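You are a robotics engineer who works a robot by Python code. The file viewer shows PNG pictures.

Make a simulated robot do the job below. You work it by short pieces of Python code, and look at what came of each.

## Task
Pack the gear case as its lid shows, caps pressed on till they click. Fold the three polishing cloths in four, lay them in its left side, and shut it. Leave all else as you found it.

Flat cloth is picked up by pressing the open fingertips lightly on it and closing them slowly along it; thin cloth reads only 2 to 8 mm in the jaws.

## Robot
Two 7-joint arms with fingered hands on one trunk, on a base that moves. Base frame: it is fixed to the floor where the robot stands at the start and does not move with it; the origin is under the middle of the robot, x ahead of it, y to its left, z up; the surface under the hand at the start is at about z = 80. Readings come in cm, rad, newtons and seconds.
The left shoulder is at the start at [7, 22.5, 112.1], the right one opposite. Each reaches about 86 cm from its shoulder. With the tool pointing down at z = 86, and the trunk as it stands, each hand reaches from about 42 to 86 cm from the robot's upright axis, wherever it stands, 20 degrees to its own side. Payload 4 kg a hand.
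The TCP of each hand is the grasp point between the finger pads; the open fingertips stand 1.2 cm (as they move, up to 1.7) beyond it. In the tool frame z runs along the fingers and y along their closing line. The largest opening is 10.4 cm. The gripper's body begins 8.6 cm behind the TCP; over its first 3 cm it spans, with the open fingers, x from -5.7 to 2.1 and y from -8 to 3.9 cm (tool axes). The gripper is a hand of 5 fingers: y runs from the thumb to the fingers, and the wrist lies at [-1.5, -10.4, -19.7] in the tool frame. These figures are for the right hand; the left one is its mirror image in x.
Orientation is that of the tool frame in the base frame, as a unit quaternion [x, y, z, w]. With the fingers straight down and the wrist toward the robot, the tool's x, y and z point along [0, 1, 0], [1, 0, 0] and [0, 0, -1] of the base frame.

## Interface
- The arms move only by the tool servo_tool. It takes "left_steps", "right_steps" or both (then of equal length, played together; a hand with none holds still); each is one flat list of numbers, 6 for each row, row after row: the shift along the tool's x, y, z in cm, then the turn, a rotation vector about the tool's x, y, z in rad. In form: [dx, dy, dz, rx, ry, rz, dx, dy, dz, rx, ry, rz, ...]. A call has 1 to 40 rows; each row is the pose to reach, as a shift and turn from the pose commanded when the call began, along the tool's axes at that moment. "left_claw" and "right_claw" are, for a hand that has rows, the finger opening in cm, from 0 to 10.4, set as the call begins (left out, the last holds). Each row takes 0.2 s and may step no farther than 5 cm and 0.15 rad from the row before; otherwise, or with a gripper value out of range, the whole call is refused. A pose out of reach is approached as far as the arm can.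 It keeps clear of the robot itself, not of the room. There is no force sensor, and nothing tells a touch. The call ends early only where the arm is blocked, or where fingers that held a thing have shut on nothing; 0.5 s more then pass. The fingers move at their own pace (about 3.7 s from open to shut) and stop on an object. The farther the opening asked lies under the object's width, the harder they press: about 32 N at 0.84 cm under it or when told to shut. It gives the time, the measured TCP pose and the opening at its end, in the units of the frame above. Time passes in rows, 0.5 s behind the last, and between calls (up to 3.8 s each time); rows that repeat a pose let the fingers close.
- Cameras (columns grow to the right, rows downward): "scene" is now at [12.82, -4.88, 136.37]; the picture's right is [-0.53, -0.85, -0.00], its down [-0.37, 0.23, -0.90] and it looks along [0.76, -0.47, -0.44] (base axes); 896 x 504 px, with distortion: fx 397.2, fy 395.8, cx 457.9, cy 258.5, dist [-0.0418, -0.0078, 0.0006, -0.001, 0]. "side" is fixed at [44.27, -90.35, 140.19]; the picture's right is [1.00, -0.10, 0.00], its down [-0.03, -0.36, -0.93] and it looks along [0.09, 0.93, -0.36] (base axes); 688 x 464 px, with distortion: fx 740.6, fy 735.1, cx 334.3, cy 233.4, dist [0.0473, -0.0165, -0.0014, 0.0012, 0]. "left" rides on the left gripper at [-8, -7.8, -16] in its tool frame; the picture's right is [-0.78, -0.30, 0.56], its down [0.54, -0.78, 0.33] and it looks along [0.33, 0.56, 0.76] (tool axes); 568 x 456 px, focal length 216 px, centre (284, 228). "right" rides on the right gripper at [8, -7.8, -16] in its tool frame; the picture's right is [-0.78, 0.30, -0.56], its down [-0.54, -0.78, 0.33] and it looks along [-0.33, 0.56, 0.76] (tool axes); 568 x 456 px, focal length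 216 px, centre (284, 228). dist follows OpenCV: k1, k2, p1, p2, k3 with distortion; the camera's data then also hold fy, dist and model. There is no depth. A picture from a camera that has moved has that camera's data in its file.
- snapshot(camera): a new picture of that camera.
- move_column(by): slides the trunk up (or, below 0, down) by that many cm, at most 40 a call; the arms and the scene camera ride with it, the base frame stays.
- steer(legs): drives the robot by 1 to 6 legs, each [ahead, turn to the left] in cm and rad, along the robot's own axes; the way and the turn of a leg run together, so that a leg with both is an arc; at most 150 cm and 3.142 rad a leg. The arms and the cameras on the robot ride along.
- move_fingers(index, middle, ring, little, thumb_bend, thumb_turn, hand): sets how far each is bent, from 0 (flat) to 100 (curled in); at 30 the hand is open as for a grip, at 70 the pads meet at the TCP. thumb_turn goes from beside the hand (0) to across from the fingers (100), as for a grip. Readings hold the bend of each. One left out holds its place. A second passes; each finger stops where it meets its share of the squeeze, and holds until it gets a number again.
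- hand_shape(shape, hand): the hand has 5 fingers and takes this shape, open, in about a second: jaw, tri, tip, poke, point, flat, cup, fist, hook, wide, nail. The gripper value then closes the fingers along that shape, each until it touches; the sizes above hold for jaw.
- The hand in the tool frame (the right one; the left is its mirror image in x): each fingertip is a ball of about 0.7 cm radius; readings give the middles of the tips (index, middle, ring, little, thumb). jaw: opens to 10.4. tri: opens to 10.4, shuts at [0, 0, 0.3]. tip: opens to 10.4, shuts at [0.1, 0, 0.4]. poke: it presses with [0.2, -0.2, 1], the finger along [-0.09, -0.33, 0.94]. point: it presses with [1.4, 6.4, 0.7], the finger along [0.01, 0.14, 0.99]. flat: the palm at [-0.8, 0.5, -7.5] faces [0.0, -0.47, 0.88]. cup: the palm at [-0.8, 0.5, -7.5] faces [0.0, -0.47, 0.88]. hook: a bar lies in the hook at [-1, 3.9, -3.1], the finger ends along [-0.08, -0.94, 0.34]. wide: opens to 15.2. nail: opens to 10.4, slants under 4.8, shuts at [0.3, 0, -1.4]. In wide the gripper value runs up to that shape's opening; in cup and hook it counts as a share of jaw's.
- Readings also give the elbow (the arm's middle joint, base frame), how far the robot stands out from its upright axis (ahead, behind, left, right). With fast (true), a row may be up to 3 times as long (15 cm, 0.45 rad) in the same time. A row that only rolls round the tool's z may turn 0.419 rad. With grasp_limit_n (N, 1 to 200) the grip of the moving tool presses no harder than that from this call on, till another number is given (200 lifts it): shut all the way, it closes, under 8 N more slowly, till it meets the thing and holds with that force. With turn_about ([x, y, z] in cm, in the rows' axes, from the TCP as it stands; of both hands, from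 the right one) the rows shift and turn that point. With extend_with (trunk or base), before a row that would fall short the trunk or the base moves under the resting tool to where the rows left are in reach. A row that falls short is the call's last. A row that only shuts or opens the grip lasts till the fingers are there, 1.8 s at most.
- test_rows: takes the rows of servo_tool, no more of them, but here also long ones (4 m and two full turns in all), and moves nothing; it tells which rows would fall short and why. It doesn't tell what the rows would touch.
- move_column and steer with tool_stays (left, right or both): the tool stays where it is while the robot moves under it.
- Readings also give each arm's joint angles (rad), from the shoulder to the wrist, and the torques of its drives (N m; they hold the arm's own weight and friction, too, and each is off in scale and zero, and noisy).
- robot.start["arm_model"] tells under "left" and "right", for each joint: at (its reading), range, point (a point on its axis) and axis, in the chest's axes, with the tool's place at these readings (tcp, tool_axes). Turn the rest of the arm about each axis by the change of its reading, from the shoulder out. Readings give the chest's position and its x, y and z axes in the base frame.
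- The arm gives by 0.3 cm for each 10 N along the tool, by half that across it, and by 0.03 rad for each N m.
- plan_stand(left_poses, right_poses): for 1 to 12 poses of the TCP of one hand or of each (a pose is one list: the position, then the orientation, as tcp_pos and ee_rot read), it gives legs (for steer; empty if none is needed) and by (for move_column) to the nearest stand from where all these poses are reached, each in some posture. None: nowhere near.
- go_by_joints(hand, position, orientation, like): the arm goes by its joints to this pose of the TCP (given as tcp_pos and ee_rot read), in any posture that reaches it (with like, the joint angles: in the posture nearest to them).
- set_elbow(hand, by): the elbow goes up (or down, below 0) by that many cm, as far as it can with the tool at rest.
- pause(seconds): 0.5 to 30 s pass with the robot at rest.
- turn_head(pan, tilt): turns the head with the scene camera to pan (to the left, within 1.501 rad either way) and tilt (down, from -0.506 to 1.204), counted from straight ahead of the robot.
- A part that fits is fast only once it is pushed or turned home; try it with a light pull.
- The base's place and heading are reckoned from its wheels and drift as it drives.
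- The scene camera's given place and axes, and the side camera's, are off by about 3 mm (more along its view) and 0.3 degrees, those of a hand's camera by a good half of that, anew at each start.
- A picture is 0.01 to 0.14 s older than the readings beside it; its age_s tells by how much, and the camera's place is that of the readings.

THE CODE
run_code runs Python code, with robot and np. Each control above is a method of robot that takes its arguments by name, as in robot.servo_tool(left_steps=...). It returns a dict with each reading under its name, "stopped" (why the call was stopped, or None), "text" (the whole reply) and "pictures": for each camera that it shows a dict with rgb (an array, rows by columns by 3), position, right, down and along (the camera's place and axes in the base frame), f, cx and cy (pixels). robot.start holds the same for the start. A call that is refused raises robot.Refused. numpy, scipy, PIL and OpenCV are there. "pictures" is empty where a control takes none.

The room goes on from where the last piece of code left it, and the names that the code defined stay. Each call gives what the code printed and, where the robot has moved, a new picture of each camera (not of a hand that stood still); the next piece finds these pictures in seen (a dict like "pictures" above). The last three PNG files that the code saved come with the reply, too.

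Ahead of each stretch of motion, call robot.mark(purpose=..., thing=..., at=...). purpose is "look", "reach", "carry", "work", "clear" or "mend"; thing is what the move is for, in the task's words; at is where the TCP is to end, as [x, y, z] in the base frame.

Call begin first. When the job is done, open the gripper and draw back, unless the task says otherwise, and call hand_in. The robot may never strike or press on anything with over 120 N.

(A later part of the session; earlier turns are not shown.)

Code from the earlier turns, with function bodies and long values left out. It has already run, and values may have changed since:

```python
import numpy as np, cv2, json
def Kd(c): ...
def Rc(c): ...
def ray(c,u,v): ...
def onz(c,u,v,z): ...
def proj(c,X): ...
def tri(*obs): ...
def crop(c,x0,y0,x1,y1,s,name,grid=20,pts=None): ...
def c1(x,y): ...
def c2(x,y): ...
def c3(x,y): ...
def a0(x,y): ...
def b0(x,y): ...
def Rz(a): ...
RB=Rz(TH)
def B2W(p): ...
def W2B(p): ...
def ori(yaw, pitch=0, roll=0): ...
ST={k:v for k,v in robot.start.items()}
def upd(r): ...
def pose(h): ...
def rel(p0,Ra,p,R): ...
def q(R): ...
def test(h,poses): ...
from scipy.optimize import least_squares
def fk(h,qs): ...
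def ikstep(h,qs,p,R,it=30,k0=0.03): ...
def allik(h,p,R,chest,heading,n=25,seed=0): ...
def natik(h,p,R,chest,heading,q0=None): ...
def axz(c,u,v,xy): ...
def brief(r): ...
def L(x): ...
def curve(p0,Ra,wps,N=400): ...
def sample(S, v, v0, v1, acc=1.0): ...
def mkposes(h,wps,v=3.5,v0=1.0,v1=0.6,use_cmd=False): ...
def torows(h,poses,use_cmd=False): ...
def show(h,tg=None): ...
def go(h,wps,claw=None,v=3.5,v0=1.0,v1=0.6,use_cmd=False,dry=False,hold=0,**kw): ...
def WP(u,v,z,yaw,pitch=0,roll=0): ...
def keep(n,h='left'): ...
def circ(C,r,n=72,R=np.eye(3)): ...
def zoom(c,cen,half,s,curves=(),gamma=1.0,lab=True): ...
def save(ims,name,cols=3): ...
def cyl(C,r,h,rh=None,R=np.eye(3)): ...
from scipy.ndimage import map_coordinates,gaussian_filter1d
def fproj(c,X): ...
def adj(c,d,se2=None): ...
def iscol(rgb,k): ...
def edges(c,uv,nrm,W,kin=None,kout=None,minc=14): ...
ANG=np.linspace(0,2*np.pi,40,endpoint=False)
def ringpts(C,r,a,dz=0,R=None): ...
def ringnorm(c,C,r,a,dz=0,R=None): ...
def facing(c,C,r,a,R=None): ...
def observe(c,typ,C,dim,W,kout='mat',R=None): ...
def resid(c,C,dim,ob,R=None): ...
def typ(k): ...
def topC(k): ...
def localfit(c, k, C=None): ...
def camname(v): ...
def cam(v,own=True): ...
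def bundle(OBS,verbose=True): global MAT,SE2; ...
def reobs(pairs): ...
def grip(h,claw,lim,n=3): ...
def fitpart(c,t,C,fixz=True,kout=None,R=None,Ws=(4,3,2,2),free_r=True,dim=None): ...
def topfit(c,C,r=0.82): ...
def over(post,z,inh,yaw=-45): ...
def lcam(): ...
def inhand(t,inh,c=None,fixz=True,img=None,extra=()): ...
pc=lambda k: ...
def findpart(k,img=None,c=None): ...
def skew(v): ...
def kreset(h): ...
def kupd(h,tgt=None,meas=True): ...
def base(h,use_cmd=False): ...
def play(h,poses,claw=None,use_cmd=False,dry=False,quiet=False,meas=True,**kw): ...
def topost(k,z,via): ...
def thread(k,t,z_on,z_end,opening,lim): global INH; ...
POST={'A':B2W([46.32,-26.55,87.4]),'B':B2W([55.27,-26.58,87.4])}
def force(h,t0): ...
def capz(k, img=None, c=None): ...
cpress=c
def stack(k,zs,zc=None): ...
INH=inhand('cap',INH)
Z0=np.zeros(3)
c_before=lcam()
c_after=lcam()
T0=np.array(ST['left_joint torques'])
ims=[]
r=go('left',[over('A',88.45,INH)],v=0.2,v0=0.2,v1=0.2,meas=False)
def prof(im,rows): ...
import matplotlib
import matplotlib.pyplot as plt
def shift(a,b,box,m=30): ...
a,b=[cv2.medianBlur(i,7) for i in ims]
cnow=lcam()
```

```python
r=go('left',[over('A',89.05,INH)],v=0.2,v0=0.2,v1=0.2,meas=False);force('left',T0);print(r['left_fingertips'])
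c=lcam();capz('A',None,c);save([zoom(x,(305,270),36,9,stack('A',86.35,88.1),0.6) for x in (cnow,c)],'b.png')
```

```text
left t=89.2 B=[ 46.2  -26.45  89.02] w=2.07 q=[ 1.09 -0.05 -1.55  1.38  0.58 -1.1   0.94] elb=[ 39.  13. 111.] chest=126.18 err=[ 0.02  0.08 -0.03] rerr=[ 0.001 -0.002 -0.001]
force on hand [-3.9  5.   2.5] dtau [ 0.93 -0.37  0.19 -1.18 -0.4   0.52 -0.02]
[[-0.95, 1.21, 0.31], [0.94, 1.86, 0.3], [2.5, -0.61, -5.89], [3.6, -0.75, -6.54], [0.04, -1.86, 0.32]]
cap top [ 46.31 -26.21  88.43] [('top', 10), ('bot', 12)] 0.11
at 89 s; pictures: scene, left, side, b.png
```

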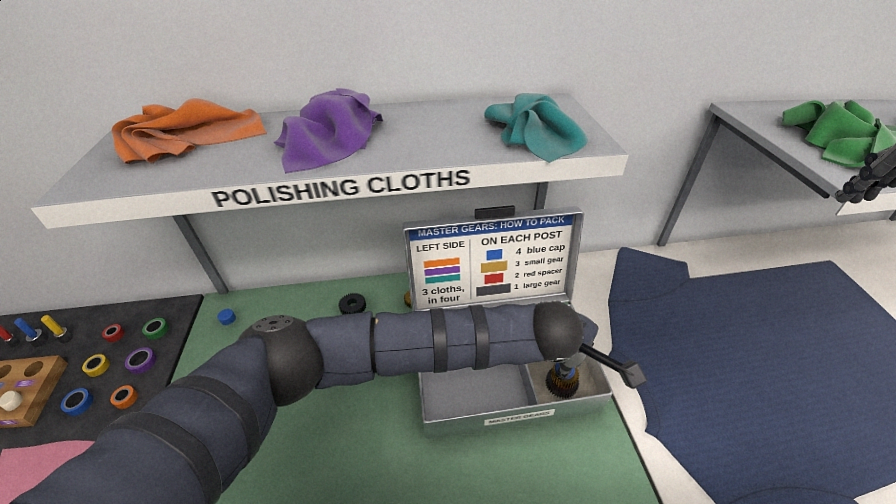

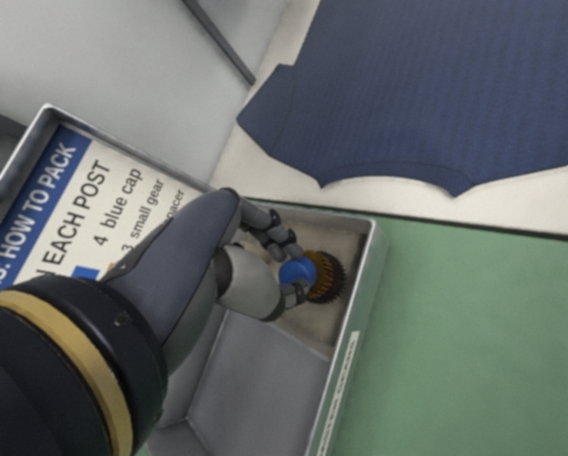

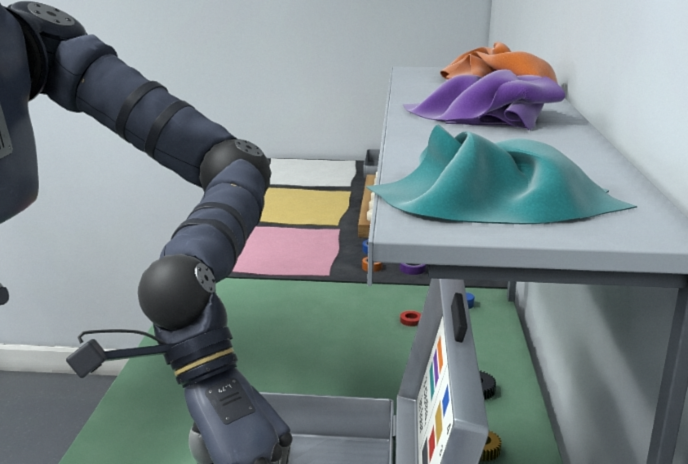

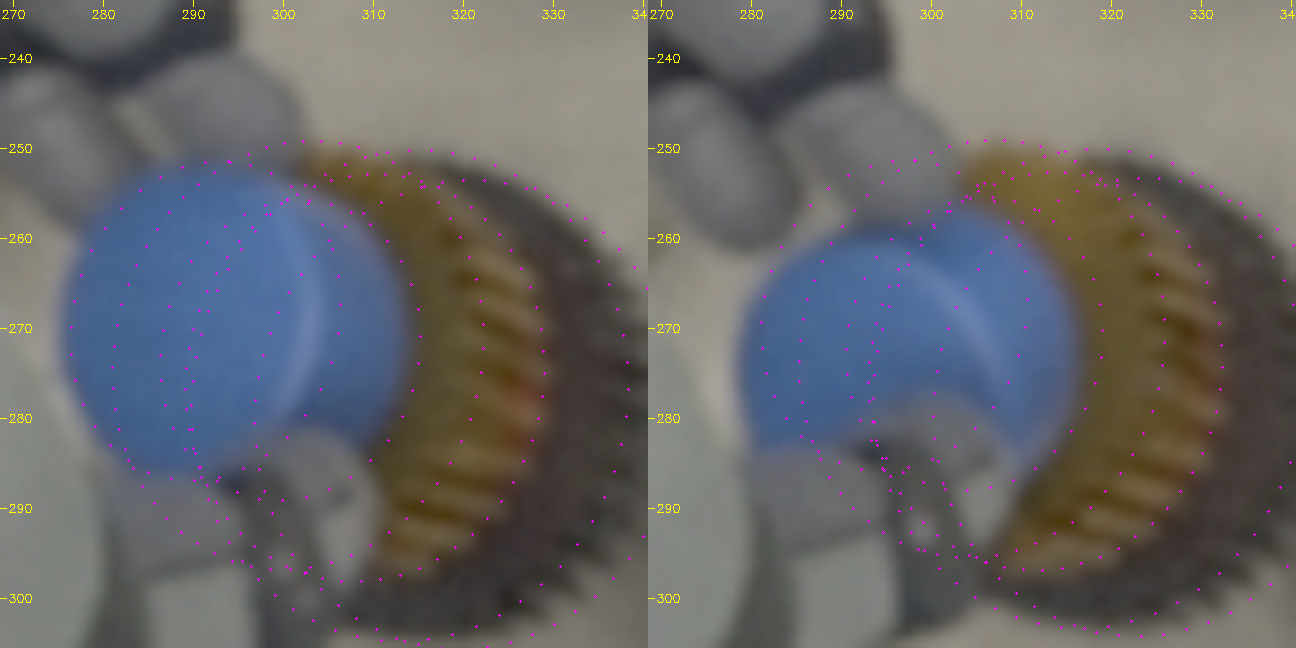

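```python
robot.mark(purpose="mend",thing="blue cap",at=L(over('A',87.7,INH)[0]))
r=grip('left',4.2,15,1);force('left',T0)
c2_=lcam();capz('A',None,c2_);save([zoom(x,(305,270),36,9,stack('A',86.35,88.1),0.6) for x in (c,c2_)],'b.png')
```

```text
left t=90.0 B=[ 46.19 -26.48  89.02] w=4.25 q=[ 1.09 -0.05 -1.55  1.38  0.58 -1.1   0.94] elb=[ 39.  13. 111.] chest=126.18
None [[-0.87, 2.84, 0.35], [0.85, 2.73, 0.45], [2.45, -0.72, -5.62], [3.62, -0.78, -6.21], [-0.05, -2.82, 0.29]]
force on hand [-2.8  4.   0.3] dtau [ 1.29 -0.83  0.81 -0.55 -0.43  0.43 -0.01]
cap top [ 46.32 -26.59  88.23] [('top', 21), ('bot', 17)] 0.12
at 90 s; pictures: scene, left, side, b.png
```

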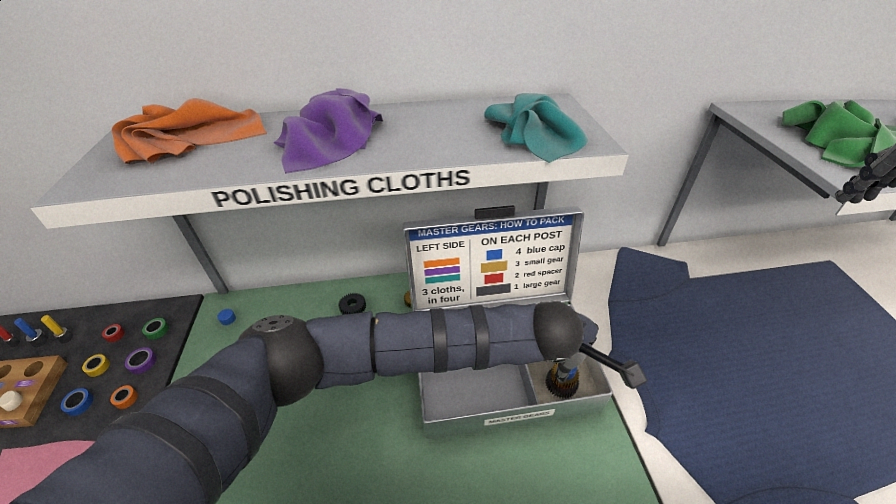

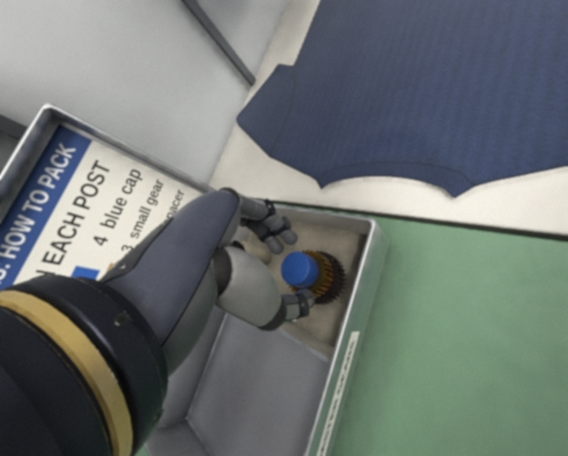

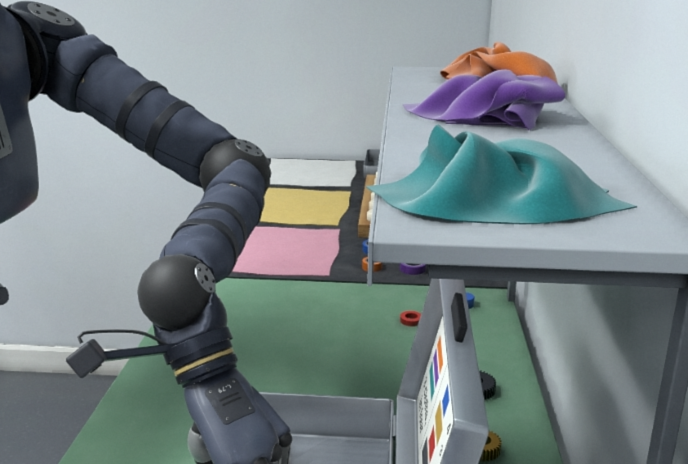

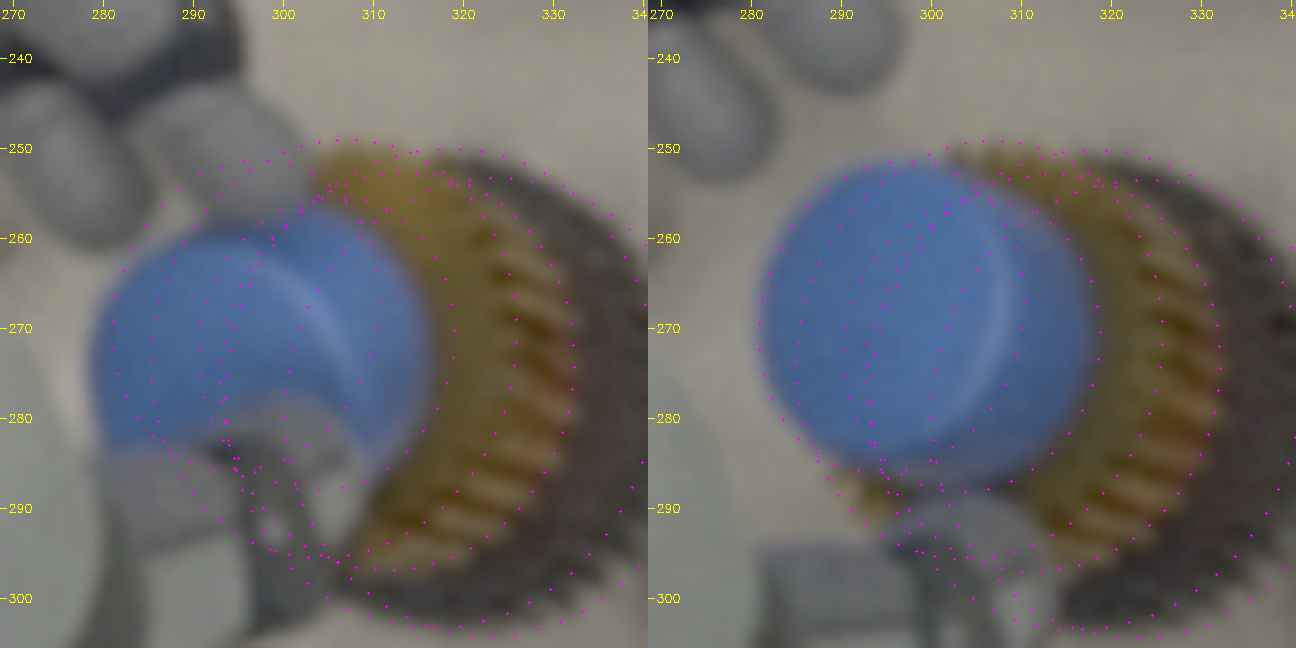

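```python
def big(c): return zoom(c,(305,270),42,8,(),0.7,False)
def gapshift(ca,cb):
    a,b=big(ca),big(cb);o={}
    for n,(u0,v0,u1,v1) in [('capL',(271,262,281,278)),('capR',(298,260,315,277)),('teeth',(319,260,332,290)),('LG',(332,258,343,292))]:
        s=shift(a,b,((u0-263)*8,(v0-228)*8,(u1-263)*8,(v1-228)*8),30);o[n]=(round(s[0]/8,2),round(s[1]/8,2),s[2])
    print(o);return o
robot.mark(purpose="work",thing="blue cap",at=L(over('A',87.7,INH)[0]))
INH=np.array([0.05,0.0,-0.3])
r=go('left',[over('A',87.7,INH)],v=0.7,v0=0.7,v1=0.3)
r=grip('left',0,10,1);T0=np.array(ST['left_joint torques']);ca=lcam();capz('A',None,ca)
r=go('left',[over('A',88.05,INH)],v=0.15,v0=0.15,v1=0.15,meas=False);force('left',T0)
cb=lcam();capz('A',None,cb);gapshift(ca,cb);save([big(ca),big(cb)],'a.png')
```

```text
left t=90.9 B=[ 46.32 -26.56  87.69] w=4.28 q=[ 1.07 -0.05 -1.56  1.35  0.57 -1.07  0.94] elb=[ 38.  13. 111.] chest=126.18 err=[ 0.03  0.03 -0.01] rerr=[ 0.004 -0.003 -0.001]
left t=92.6 B=[ 46.3  -26.56  87.7 ] w=2.62 q=[ 1.07 -0.05 -1.56  1.35  0.57 -1.07  0.94] elb=[ 38.  13. 111.] chest=126.18
None [[-0.92, 1.85, 0.39], [0.94, 2.08, 0.41], [2.35, -0.73, -6.0], [3.63, -0.75, -6.69], [-0.03, -1.98, 0.25]]
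cap top [ 46.32 -26.56  88.19] [('top', 21), ('bot', 11)] 0.13
left t=93.5 B=[ 46.33 -26.61  88.06] w=2.62 q=[ 1.08 -0.05 -1.56  1.35  0.57 -1.08  0.94] elb=[ 39.  13. 111.] chest=126.18 err=[ 0.04 -0.02  0.01] rerr=[ 0.001 -0.002 -0.001]
force on hand [ 0.1  1.  -0.9] dtau [ 0.63 -1.    0.13  0.21  0.03 -0.04 -0.07]
cap top [ 46.32 -26.59  88.58] [('top', 21), ('bot', 12)] 0.13
{'capL': (-0.12, 0.25, 0.994), 'capR': (0.0, 0.38, 0.991), 'teeth': (1.25, 1.0, 0.914), 'LG': (1.12, 1.0, 0.977)}
at 94 s; pictures: scene, left, side, a.png
```

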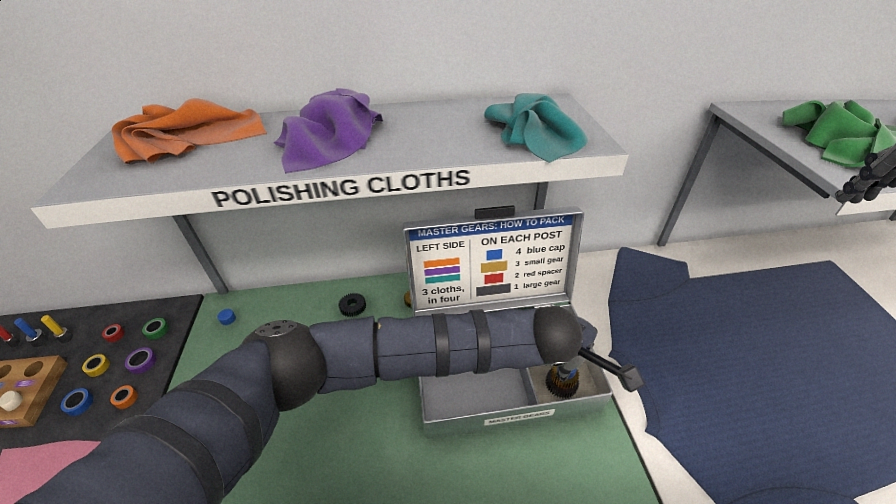

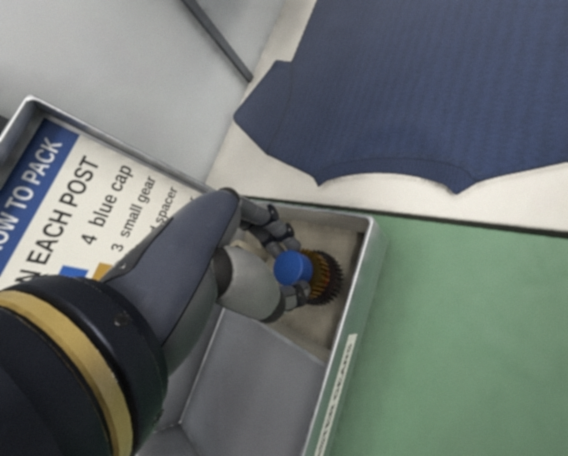

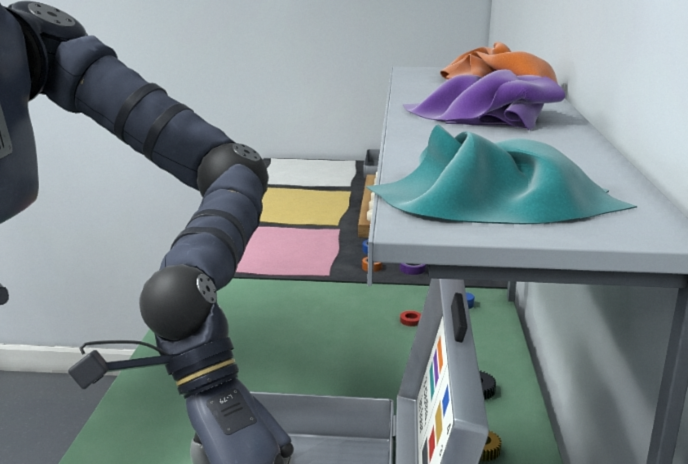

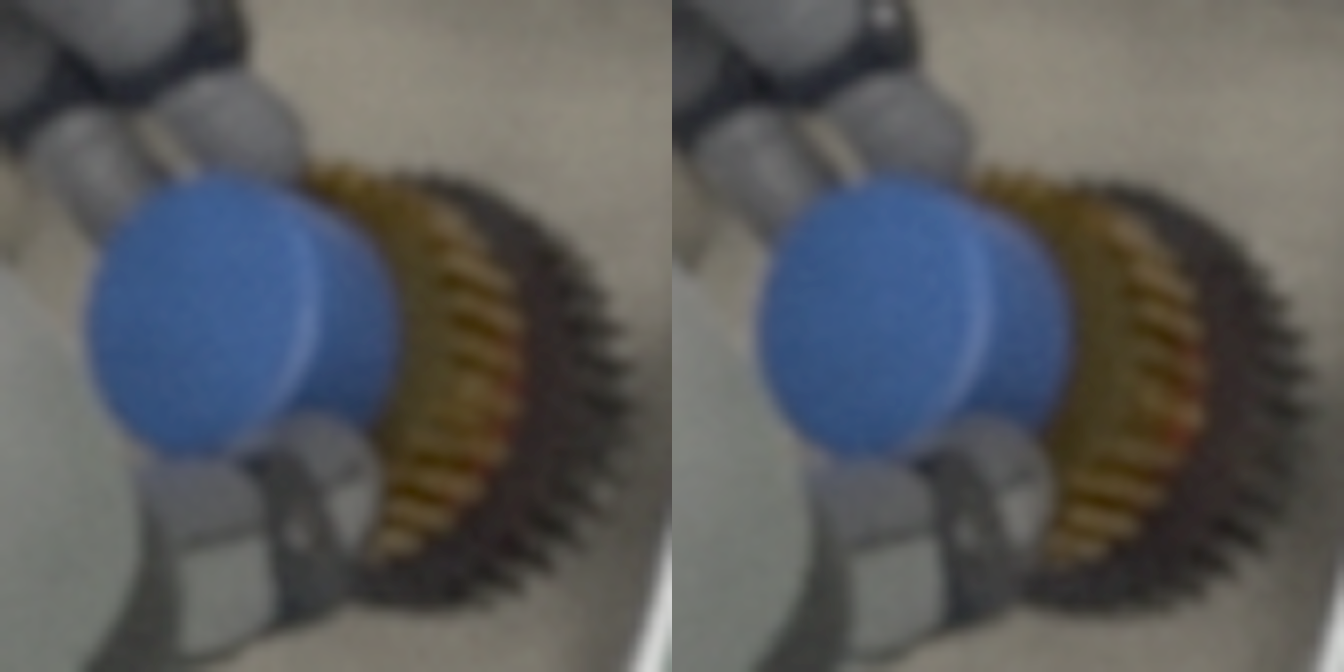

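```python
def warp_to(c,k,z,S=3.6,n=360):
    # resample the picture on the plane z around the post
    g=np.linspace(-S,S,n);U,V=np.meshgrid(g,g);X=np.r_[POST[k][:2],z]+(np.c_[U.ravel(),V.ravel(),0*U.ravel()]@RB.T)
    uv=fproj(c,X).astype(np.float32);return cv2.remap(c['rgb'],uv[:,0].reshape(n,n),uv[:,1].reshape(n,n),cv2.INTER_CUBIC)
def ecc(a,b,mask):
    W=np.eye(2,3,dtype=np.float32);f=lambda i:cv2.GaussianBlur(i.astype(np.float32),(0,0),2)
    A,B=f(a),f(b)
    def r(x):
        M=np.float32([[1,0,x[0]],[0,1,x[1]]]);Bw=np.stack([map_coordinates(B[...,j],[YY[mask]+x[1],XX[mask]+x[0]],order=1) for j in range(3)],-1)
        Aw=A[mask];g=(Aw*Bw).sum()/(Bw*Bw).sum();return (Bw*g-Aw).ravel()
    return least_squares(r,[0.3,0.3],diff_step=None,x_scale=1).x*(7.2/360)
YY,XX=np.mgrid[:360,:360];Ug=(XX-179.5)*.02;Vg=(YY-179.5)*.02;rr=np.hypot(Ug,Vg);an=np.degrees(np.arctan2(-Vg,-Ug))
mcap=(rr>1.35)&(rr<1.8)&(an>-5)&(an<45);mgear=(rr>2.05)&(rr<3.4)&(an>-5)&(an<45)
ref=warp_to(c_before,'A',86.4);ims=[]
for n,x in [('before(loose)',c_before),('after 40N',c_after),('loose free',c2_),('loose gripped',ca),('lifted .36',cb),('pressed 20N',cpress),('test2 step1',cnow)]:
    w=warp_to(x,'A',86.4);ims.append(w);a=ecc(ref,w,mcap);b=ecc(ref,w,mgear);d=a-b
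    print(n,a.round(3),b.round(3),'radial',round(float(d@[np.cos(.35),np.sin(.35)]),3))
w=ref.copy();w[mcap]//=2;w[mgear]//=2;save(ims+[w],'a.png',4)
```

```text
before(loose) [-0.  0.] [ 0. -0.] radial -0.0
after 40N [ 0.025 -0.014] [ 0.013 -0.006] radial 0.009
loose free [0.008 0.02 ] [-0.076 -0.003] radial 0.087
loose gripped [0.007 0.029] [-0.114  0.018] radial 0.117
lifted .36 [ 0.212 -0.027] [-0.096 -0.006] radial 0.283
pressed 20N [-0.011 -0.013] [-0.114  0.029] radial 0.082
test2 step1 [0.075 0.036] [-0.114  0.008] radial 0.187
at 94 s; pictures: a.png
```

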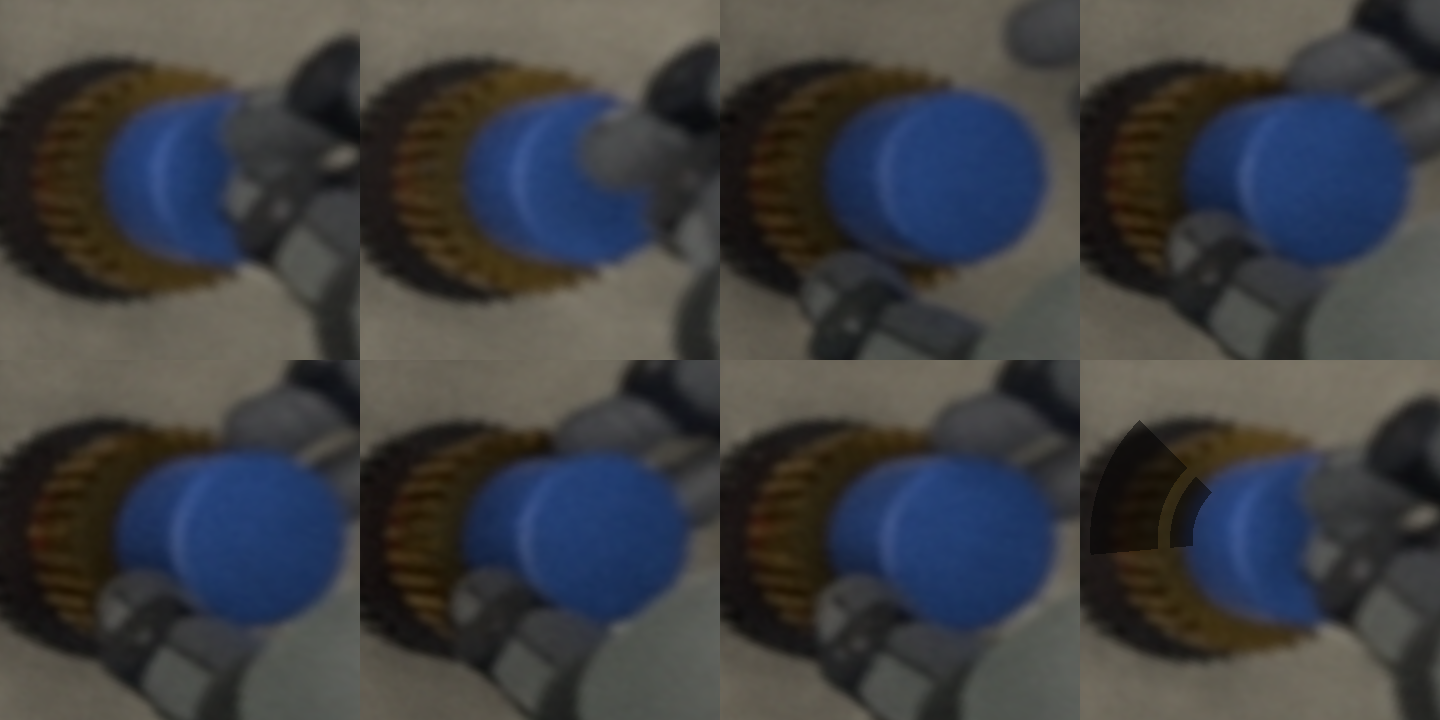

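```python
robot.mark(purpose="mend",thing="blue cap",at=L(over('A',87.7,INH)[0]))
r=go('left',[over('A',92.3,INH)],v=1.5,v0=0.6,v1=0.6)
ims=[];o=inhand('cap',np.array([0.05,0,-0.45]),img=ims);cclear=lcam()
ims.append(zoom(cclear,(325,280),42,6,stack('A',86.35)+pc('A'),0.7))
r=go('left',[over('A',89.0,INH),over('A',87.75,INH)],v=1.0,v0=1.0,v1=0.25)
r=grip('left',4.2,15,1)
cA0=lcam();capz('A',ims,cA0)
r=go('left',[over('A',90.0,Z0)],v=1.2,v0=1.0,v1=0.6)
r=grip('left',0,32,1);T0=np.array(ST['left_joint torques']);kupd('left');cB0=lcam()
ims.append(warp_to(cclear,'A',86.4));ims.append(warp_to(cB0,'A',86.4))
save(ims,'a.png')
```

```text
left t=94.6 B=[ 46.26 -26.61  92.25] w=2.62 q=[ 1.15 -0.04 -1.52  1.43  0.64 -1.16  0.94] elb=[ 40.  13. 113.] chest=126.09 err=[-0.03 -0.02 -0.05] rerr=[-0.001 -0.003 -0.003]
cap in tool [ 0.1   0.06 -0.45] B [ 46.37 -26.58  92.7 ] [-0.76 -0.3 ] [('top', 21), ('bot', 12)] 0.13
left t=96.1 B=[ 46.31 -26.59  87.75] w=2.62 q=[ 1.08 -0.06 -1.56  1.35  0.57 -1.08  0.94] elb=[ 38.  13. 110.] chest=126.09 err=[ 0.03 -0.    0.  ] rerr=[ 0.004 -0.003 -0.001]
left t=97.6 B=[ 46.28 -26.6   87.78] w=4.08 q=[ 1.08 -0.05 -1.56  1.35  0.57 -1.08  0.94] elb=[ 38.  13. 110.] chest=126.09
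None [[-0.87, 2.7, 0.44], [0.9, 2.8, 0.42], [2.46, -0.72, -5.67], [3.58, -0.79, -6.25], [0.03, -2.9, 0.2]]
cap top [ 46.32 -26.57  88.17] [('top', 20), ('bot', 17)] 0.1
left t=98.7 B=[ 46.29 -26.55  90.03] w=4.08 q=[ 1.11 -0.05 -1.55  1.39  0.6  -1.11  0.94] elb=[ 39.  13. 112.] chest=126.21 err=[-0.03 -0.    0.03] rerr=[-0.001 -0.003 -0.001]
left t=100.6 B=[ 46.29 -26.55  90.01] w=0.0 q=[ 1.11 -0.05 -1.55  1.39  0.6  -1.11  0.94] elb=[ 39.  13. 112.] chest=126.21
None [[-0.83, 0.23, 0.25], [0.9, 0.15, 0.43], [2.47, -0.75, -5.56], [3.57, -0.8, -6.28], [-0.06, -0.5, 0.23]]
at 101 s; pictures: scene, left, side, a.png
```

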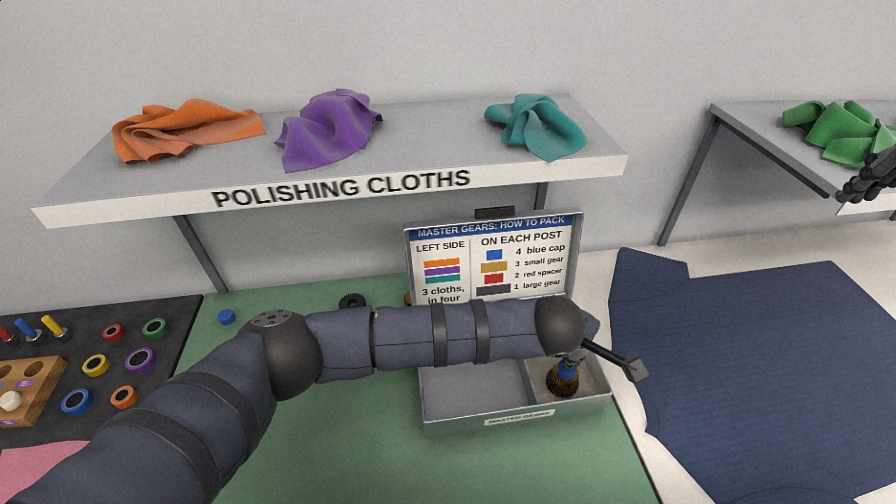

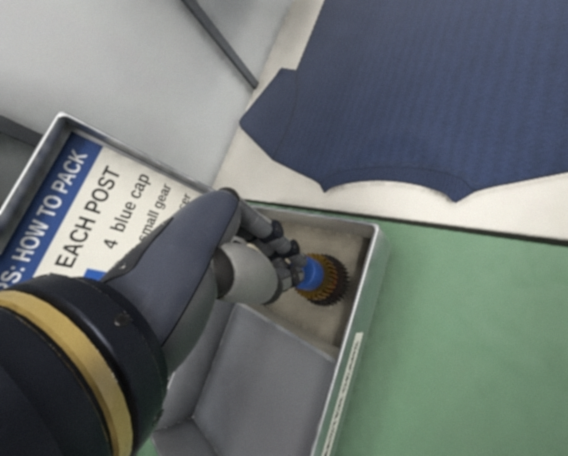

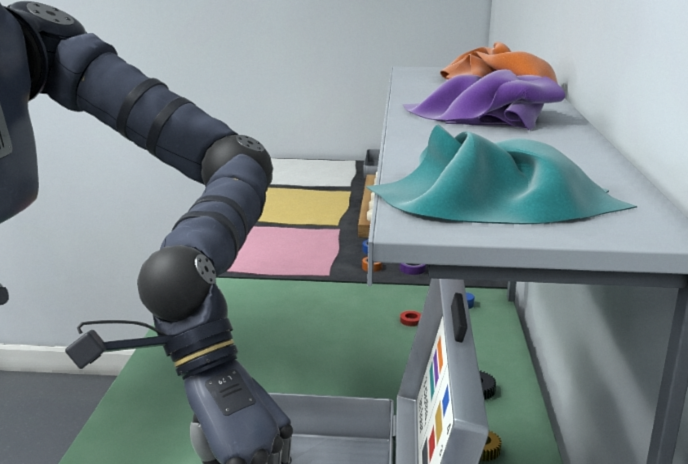

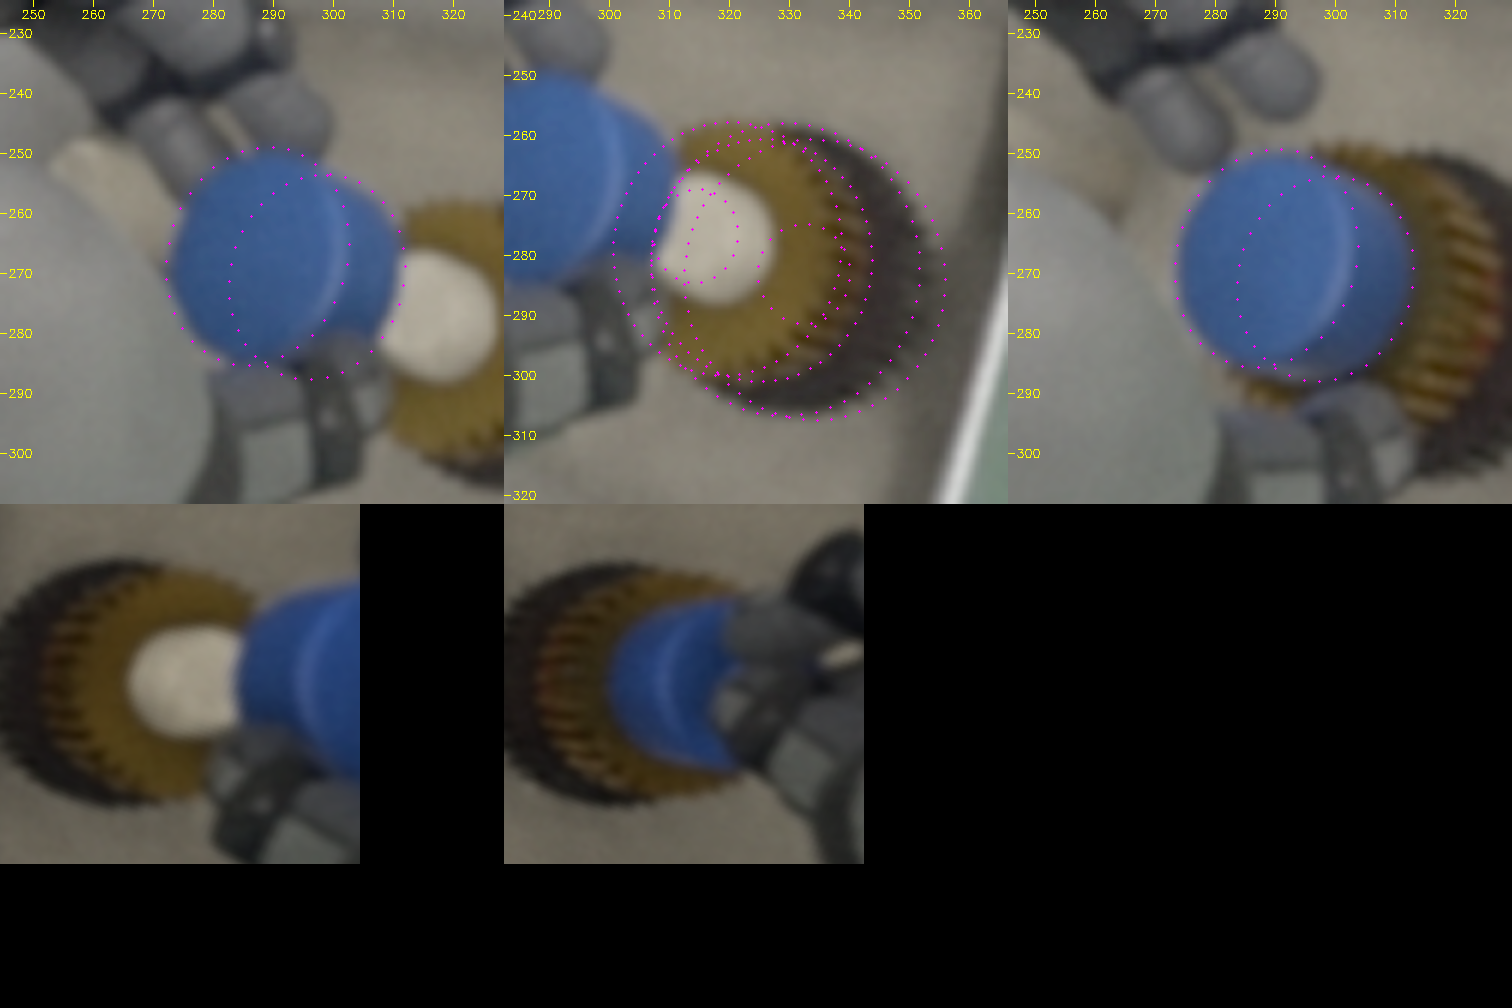

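```python
robot.mark(purpose="work",thing="blue cap",at=L(over('A',89.0,Z0)[0]))
def gap(ref,c,k='A'):
    a0_,w=warp_to(ref,k,86.4),warp_to(c,k,86.4);a=ecc(a0_,w,mcap);b=ecc(a0_,w,mgear);d=a-b
    print('cap',a.round(3),'gear',b.round(3),'radial',round(float(d@[np.cos(.35),np.sin(.35)]),3));return w
t=over('A',85.8,Z0);t=(t[0]+B2W([-.1,.1,0]),t[1])
r=go('left',[over('A',89.2,Z0),t],v=0.45,v0=0.5,v1=0.3,meas=False)
force('left',T0);print(r['left_fingertips']);cB1=lcam();ims=[warp_to(cB0,'A',86.4),gap(cB0,cB1)]
save(ims,'a.png')
```

```text
left t=103.1 B=[ 46.11 -27.06  88.86] w=0.0 q=[ 1.08 -0.06 -1.55  1.35  0.55 -1.06  0.95] elb=[ 38.  13. 111.] chest=126.22 err=[-0.11 -0.61  3.06] rerr=[-0.029 -0.018 -0.003]
force on hand [ 1.8  0.2 51.7] dtau [-22.91   9.46 -18.23  -8.8    3.62  -3.72  -0.37]
[[-0.82, -0.15, 0.22], [1.01, 0.09, 0.19], [2.47, -0.46, -6.43], [3.74, -0.7, -6.97], [0.01, 0.17, -0.05]]
cap [-0.139 -0.13 ] gear [-0.199 -0.105] radial 0.048
at 103 s; pictures: scene, right, left, side, a.png
```

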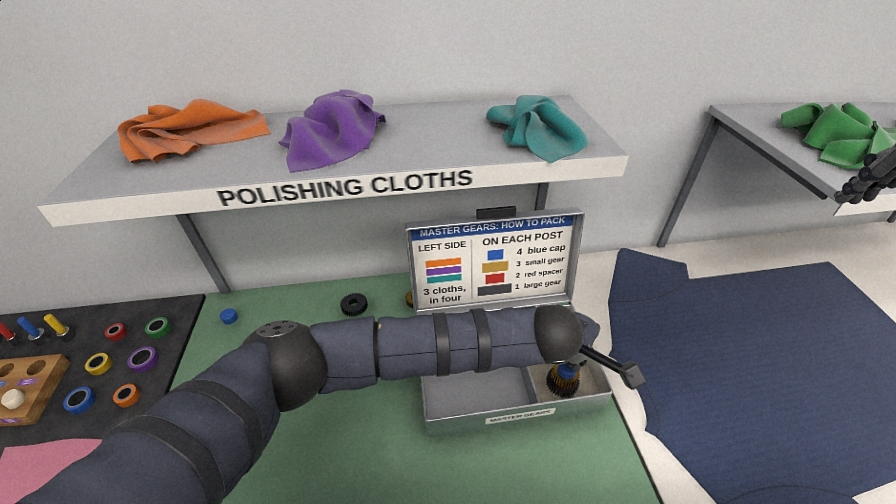

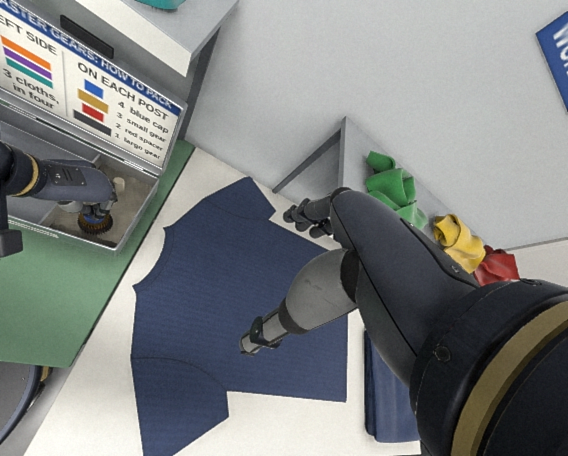

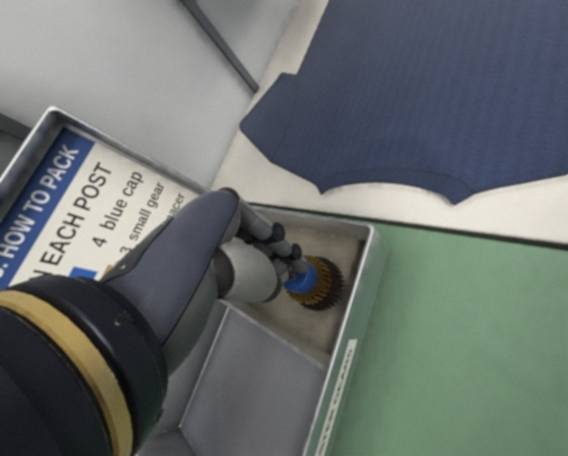

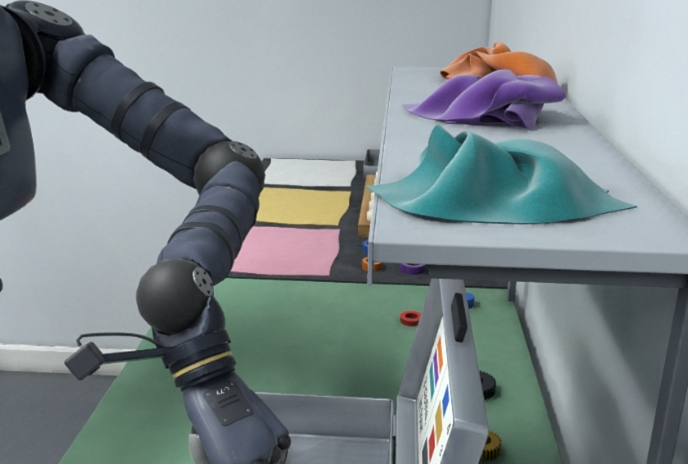

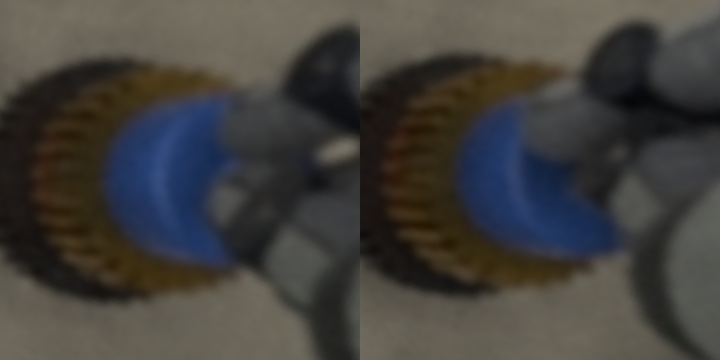

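```python
r=go('left',[over('A',89.2,Z0),over('A',90.0,Z0)],v=1.2,v0=0.8,v1=0.6)
cB2=lcam();ims=[gap(cB0,cB2)]
r=grip('left',4.0,10,1)
r=go('left',[over('A',87.72,INH)],v=1.0,v0=0.8,v1=0.3)
c0=lcam();ims.append(gap(cA0,c0))
r=grip('left',0,10,1);T0=np.array(ST['left_joint torques']);ca=lcam();ims.append(gap(c0,ca))
r=go('left',[over('A',87.92,INH)],v=0.1,v0=0.1,v1=0.1,meas=False);force('left',T0)
cb=lcam();ims.append(gap(ca,cb));gapshift(ca,cb);save(ims,'a.png',4)
```

```text
left t=104.4 B=[ 46.29 -26.55  90.03] w=0.0 q=[ 1.11 -0.04 -1.54  1.39  0.61 -1.12  0.95] elb=[ 39.  13. 112.] chest=126.06 err=[-0.03 -0.    0.03] rerr=[-0.003  0.005  0.005]
cap [ 0.04  -0.049] gear [ 0.056 -0.016] radial -0.027
left t=106.2 B=[ 46.3  -26.55  90.03] w=4.08 q=[ 1.11 -0.04 -1.54  1.39  0.61 -1.12  0.95] elb=[ 39.  13. 112.] chest=126.08
None [[-0.91, 2.67, 0.43], [0.92, 2.66, 0.46], [2.53, -0.7, -5.54], [3.74, -0.91, -6.18], [0.09, -2.82, 0.28]]
left t=107.1 B=[ 46.29 -26.58  87.74] w=4.11 q=[ 1.08 -0.05 -1.56  1.35  0.57 -1.08  0.95] elb=[ 38.  13. 110.] chest=126.08 err=[0.01 0.   0.02] rerr=[-0.002  0.004  0.005]
cap [-0.071 -0.001] gear [-0.046 -0.024] radial -0.015
left t=108.8 B=[ 46.28 -26.64  87.74] w=2.62 q=[ 1.08 -0.05 -1.56  1.35  0.57 -1.08  0.95] elb=[ 38.  13. 110.] chest=126.08
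None [[-0.91, 1.81, 0.4], [0.94, 2.03, 0.37], [2.45, -0.69, -5.97], [3.63, -0.77, -6.63], [0.0, -2.21, 0.3]]
cap [ 0.019 -0.006] gear [0.026 0.004] radial -0.011
left t=109.7 B=[ 46.3  -26.61  87.76] w=2.65 q=[ 1.08 -0.05 -1.56  1.35  0.57 -1.08  0.95] elb=[ 38.  13. 110.] chest=126.07 err=[ 0.01 -0.03 -0.16] rerr=[-0.003  0.005  0.005]
force on hand [-1.3  0.5 -1.2] dtau [ 1.05  0.03  0.65 -0.19 -0.25  0.1  -0.05]
cap [0.025 0.012] gear [0.02  0.013] radial 0.004
{'capL': (0.25, 0.12, 0.996), 'capR': (0.12, -0.12, 0.993), 'teeth': (0.0, -0.25, 0.963), 'LG': (0.12, -0.25, 0.989)}
at 110 s; pictures: scene, right, left, side, a.png
```

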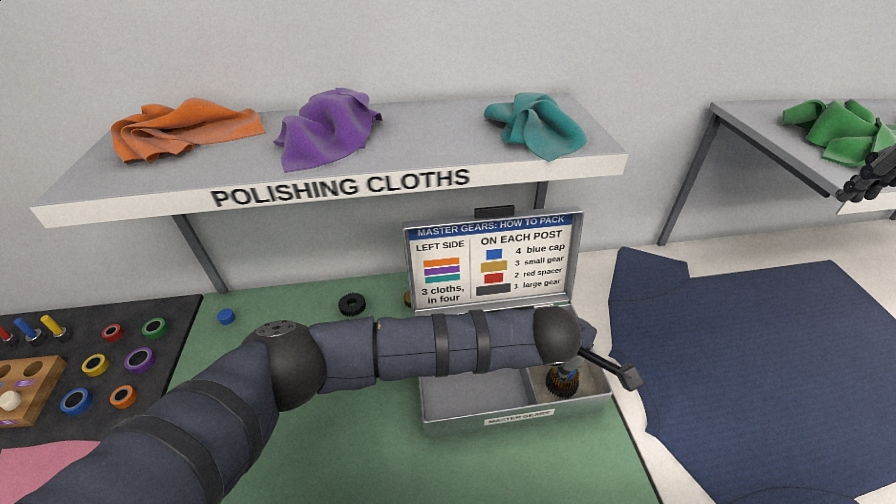

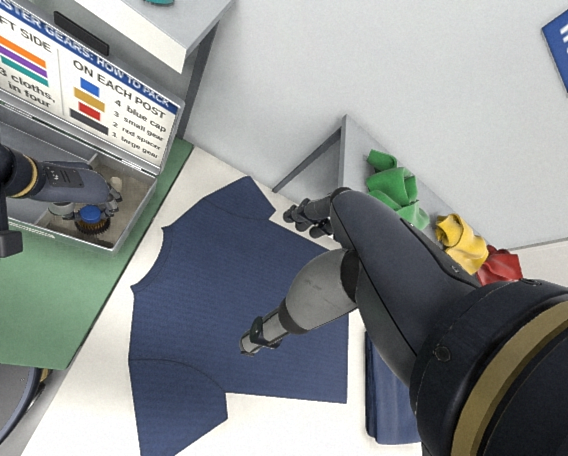

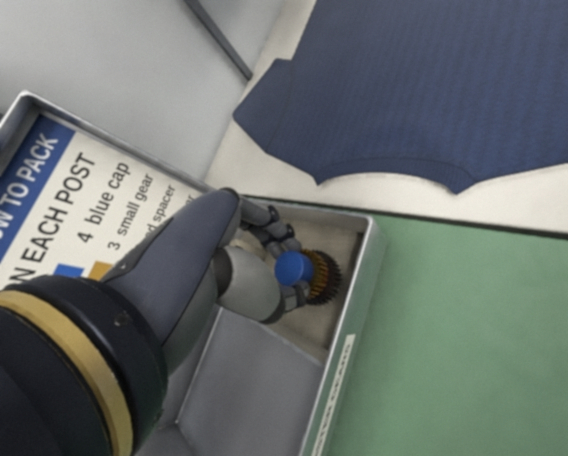

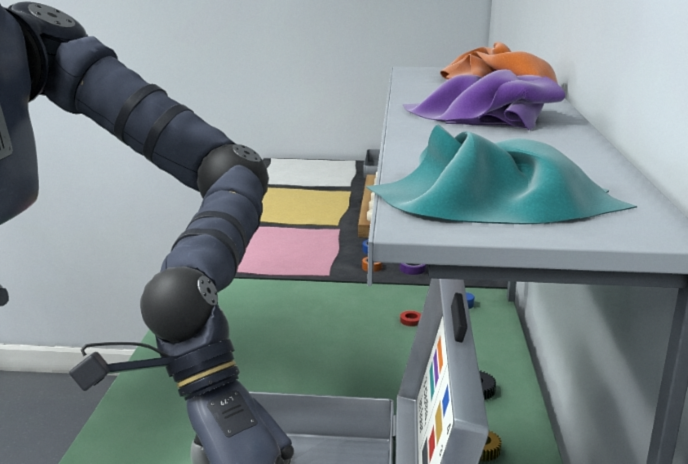

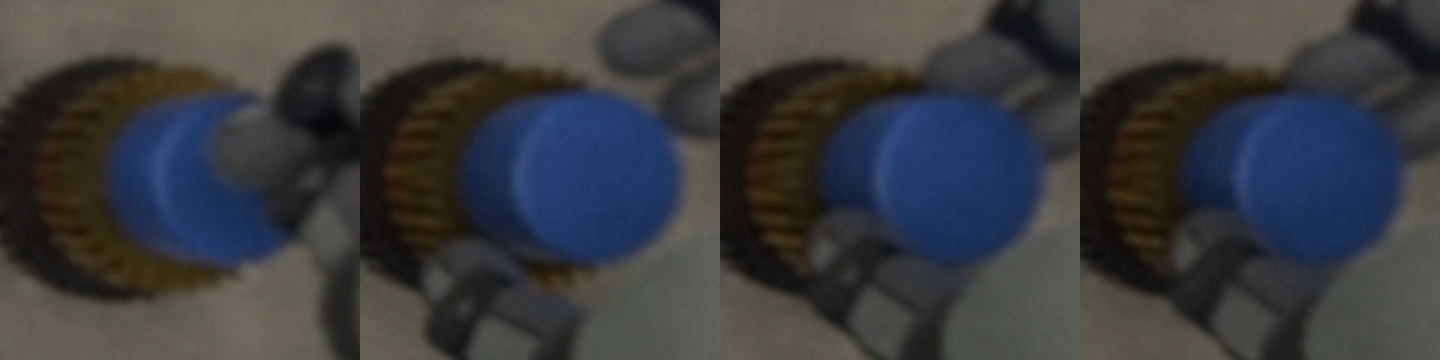

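```python
robot.mark(purpose="clear",thing="blue cap",at=L(over('A',91,INH)[0]))
r=grip('left',4.2,10,1);force('left',T0);cc=lcam();gapshift(cb,cc);w=gap(cb,cc)
```

```text
left t=111.2 B=[ 46.32 -26.55  87.85] w=4.18 q=[ 1.08 -0.05 -1.56  1.35  0.57 -1.08  0.95] elb=[ 38.  13. 111.] chest=126.08
None [[-0.91, 2.82, 0.35], [0.86, 2.8, 0.38], [2.5, -0.74, -5.88], [3.61, -0.78, -6.31], [0.06, -2.87, 0.26]]
force on hand [-1.   2.7  0. ] dtau [ 0.6  -0.93  0.49  0.03 -0.15  0.41 -0.01]
{'capL': (1.0, -1.0, 0.987), 'capR': (1.0, 0.0, 0.991), 'teeth': (1.0, -0.5, 0.923), 'LG': (0.75, -0.62, 0.984)}
cap [-0.031  0.045] gear [0.009 0.002] radial -0.023
at 111 s; pictures: scene, left, side
```

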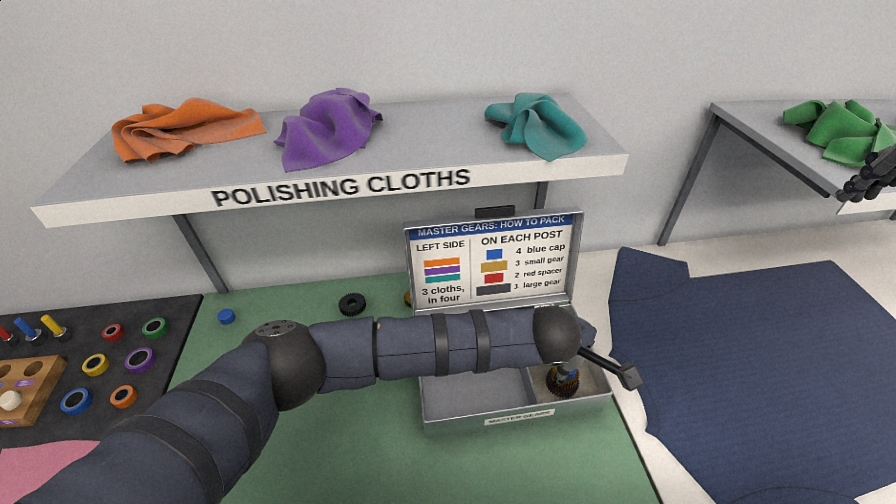

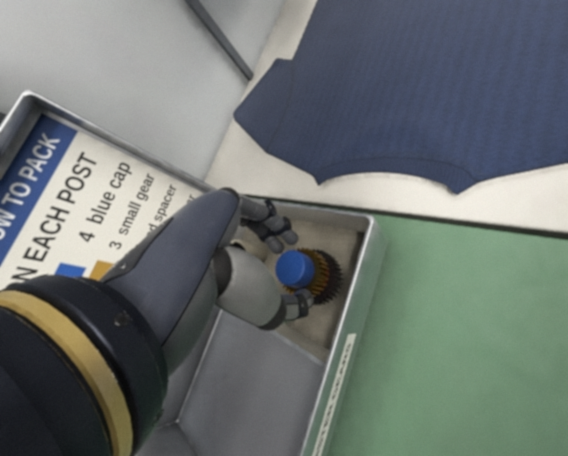

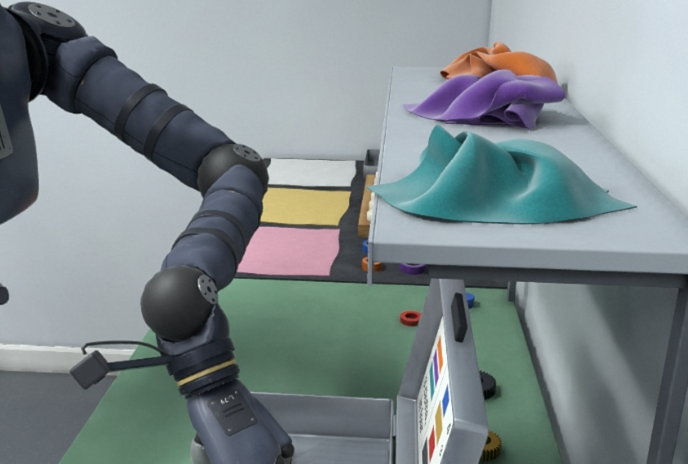

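```python
robot.mark(purpose="work",thing="blue cap",at=L(over('A',88.3,INH)[0]))
r=grip('left',0,10,1);T0=np.array(ST['left_joint torques']);ca=lcam();gap(cc,ca);gapshift(cc,ca)
for z in [88.15,88.32]:
    r=go('left',[over('A',z,INH)],v=0.12,v0=0.12,v1=0.12,meas=False);force('left',T0)
    cb=lcam();w=gap(ca,cb);o=gapshift(ca,cb)
    if o['teeth'][0]-o['capR'][0]>0.55: break
```

```text
left t=112.7 B=[ 46.31 -26.63  87.85] w=2.31 q=[ 1.08 -0.05 -1.56  1.35  0.57 -1.08  0.94] elb=[ 38.  13. 111.] chest=126.08
None [[-0.9, 1.84, 0.42], [0.92, 1.96, 0.38], [2.46, -0.75, -6.02], [3.58, -0.73, -6.63], [0.01, -2.07, 0.27]]
cap [ 0.003 -0.007] gear [-0.038  0.005] radial 0.035
{'capL': (-0.12, 0.5, 0.987), 'capR': (-0.25, 0.62, 0.992), 'teeth': (-0.12, 1.0, 0.918), 'LG': (-0.25, 0.88, 0.992)}
left t=113.5 B=[ 46.32 -26.61  87.89] w=2.38 q=[ 1.08 -0.05 -1.56  1.36  0.58 -1.08  0.94] elb=[ 38.  13. 111.] chest=126.07 err=[ 0.03 -0.02 -0.26] rerr=[-0.001  0.006  0.005]
force on hand [ 0.5 -2.3 -6.1] dtau [ 2.17 -0.15  1.82  0.86 -0.18  0.08  0.02]
cap [ 0.053 -0.036] gear [0.034 0.009] radial 0.002
{'capL': (0.0, 0.0, 0.998), 'capR': (0.0, -0.5, 0.995), 'teeth': (0.0, 0.0, 0.962), 'LG': (-0.12, -0.25, 0.995)}
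left t=114.0 B=[ 46.29 -26.58  88.24] w=2.38 q=[ 1.08 -0.05 -1.55  1.36  0.58 -1.09  0.95] elb=[ 39.  13. 111.] chest=126.08 err=[ 0.01  0.   -0.08] rerr=[-0.004  0.003  0.005]
force on hand [ 1.5 -1.8 -2.3] dtau [ 0.41 -0.2   0.2   0.66  0.17 -0.04 -0.01]
cap [0.153 0.032] gear [0.035 0.015] radial 0.117
{'capL': (0.0, -0.12, 0.997), 'capR': (0.12, -0.12, 0.976), 'teeth': (1.38, 0.25, 0.877), 'LG': (0.88, 0.12, 0.988)}
at 114 s; pictures: scene, left, side
```

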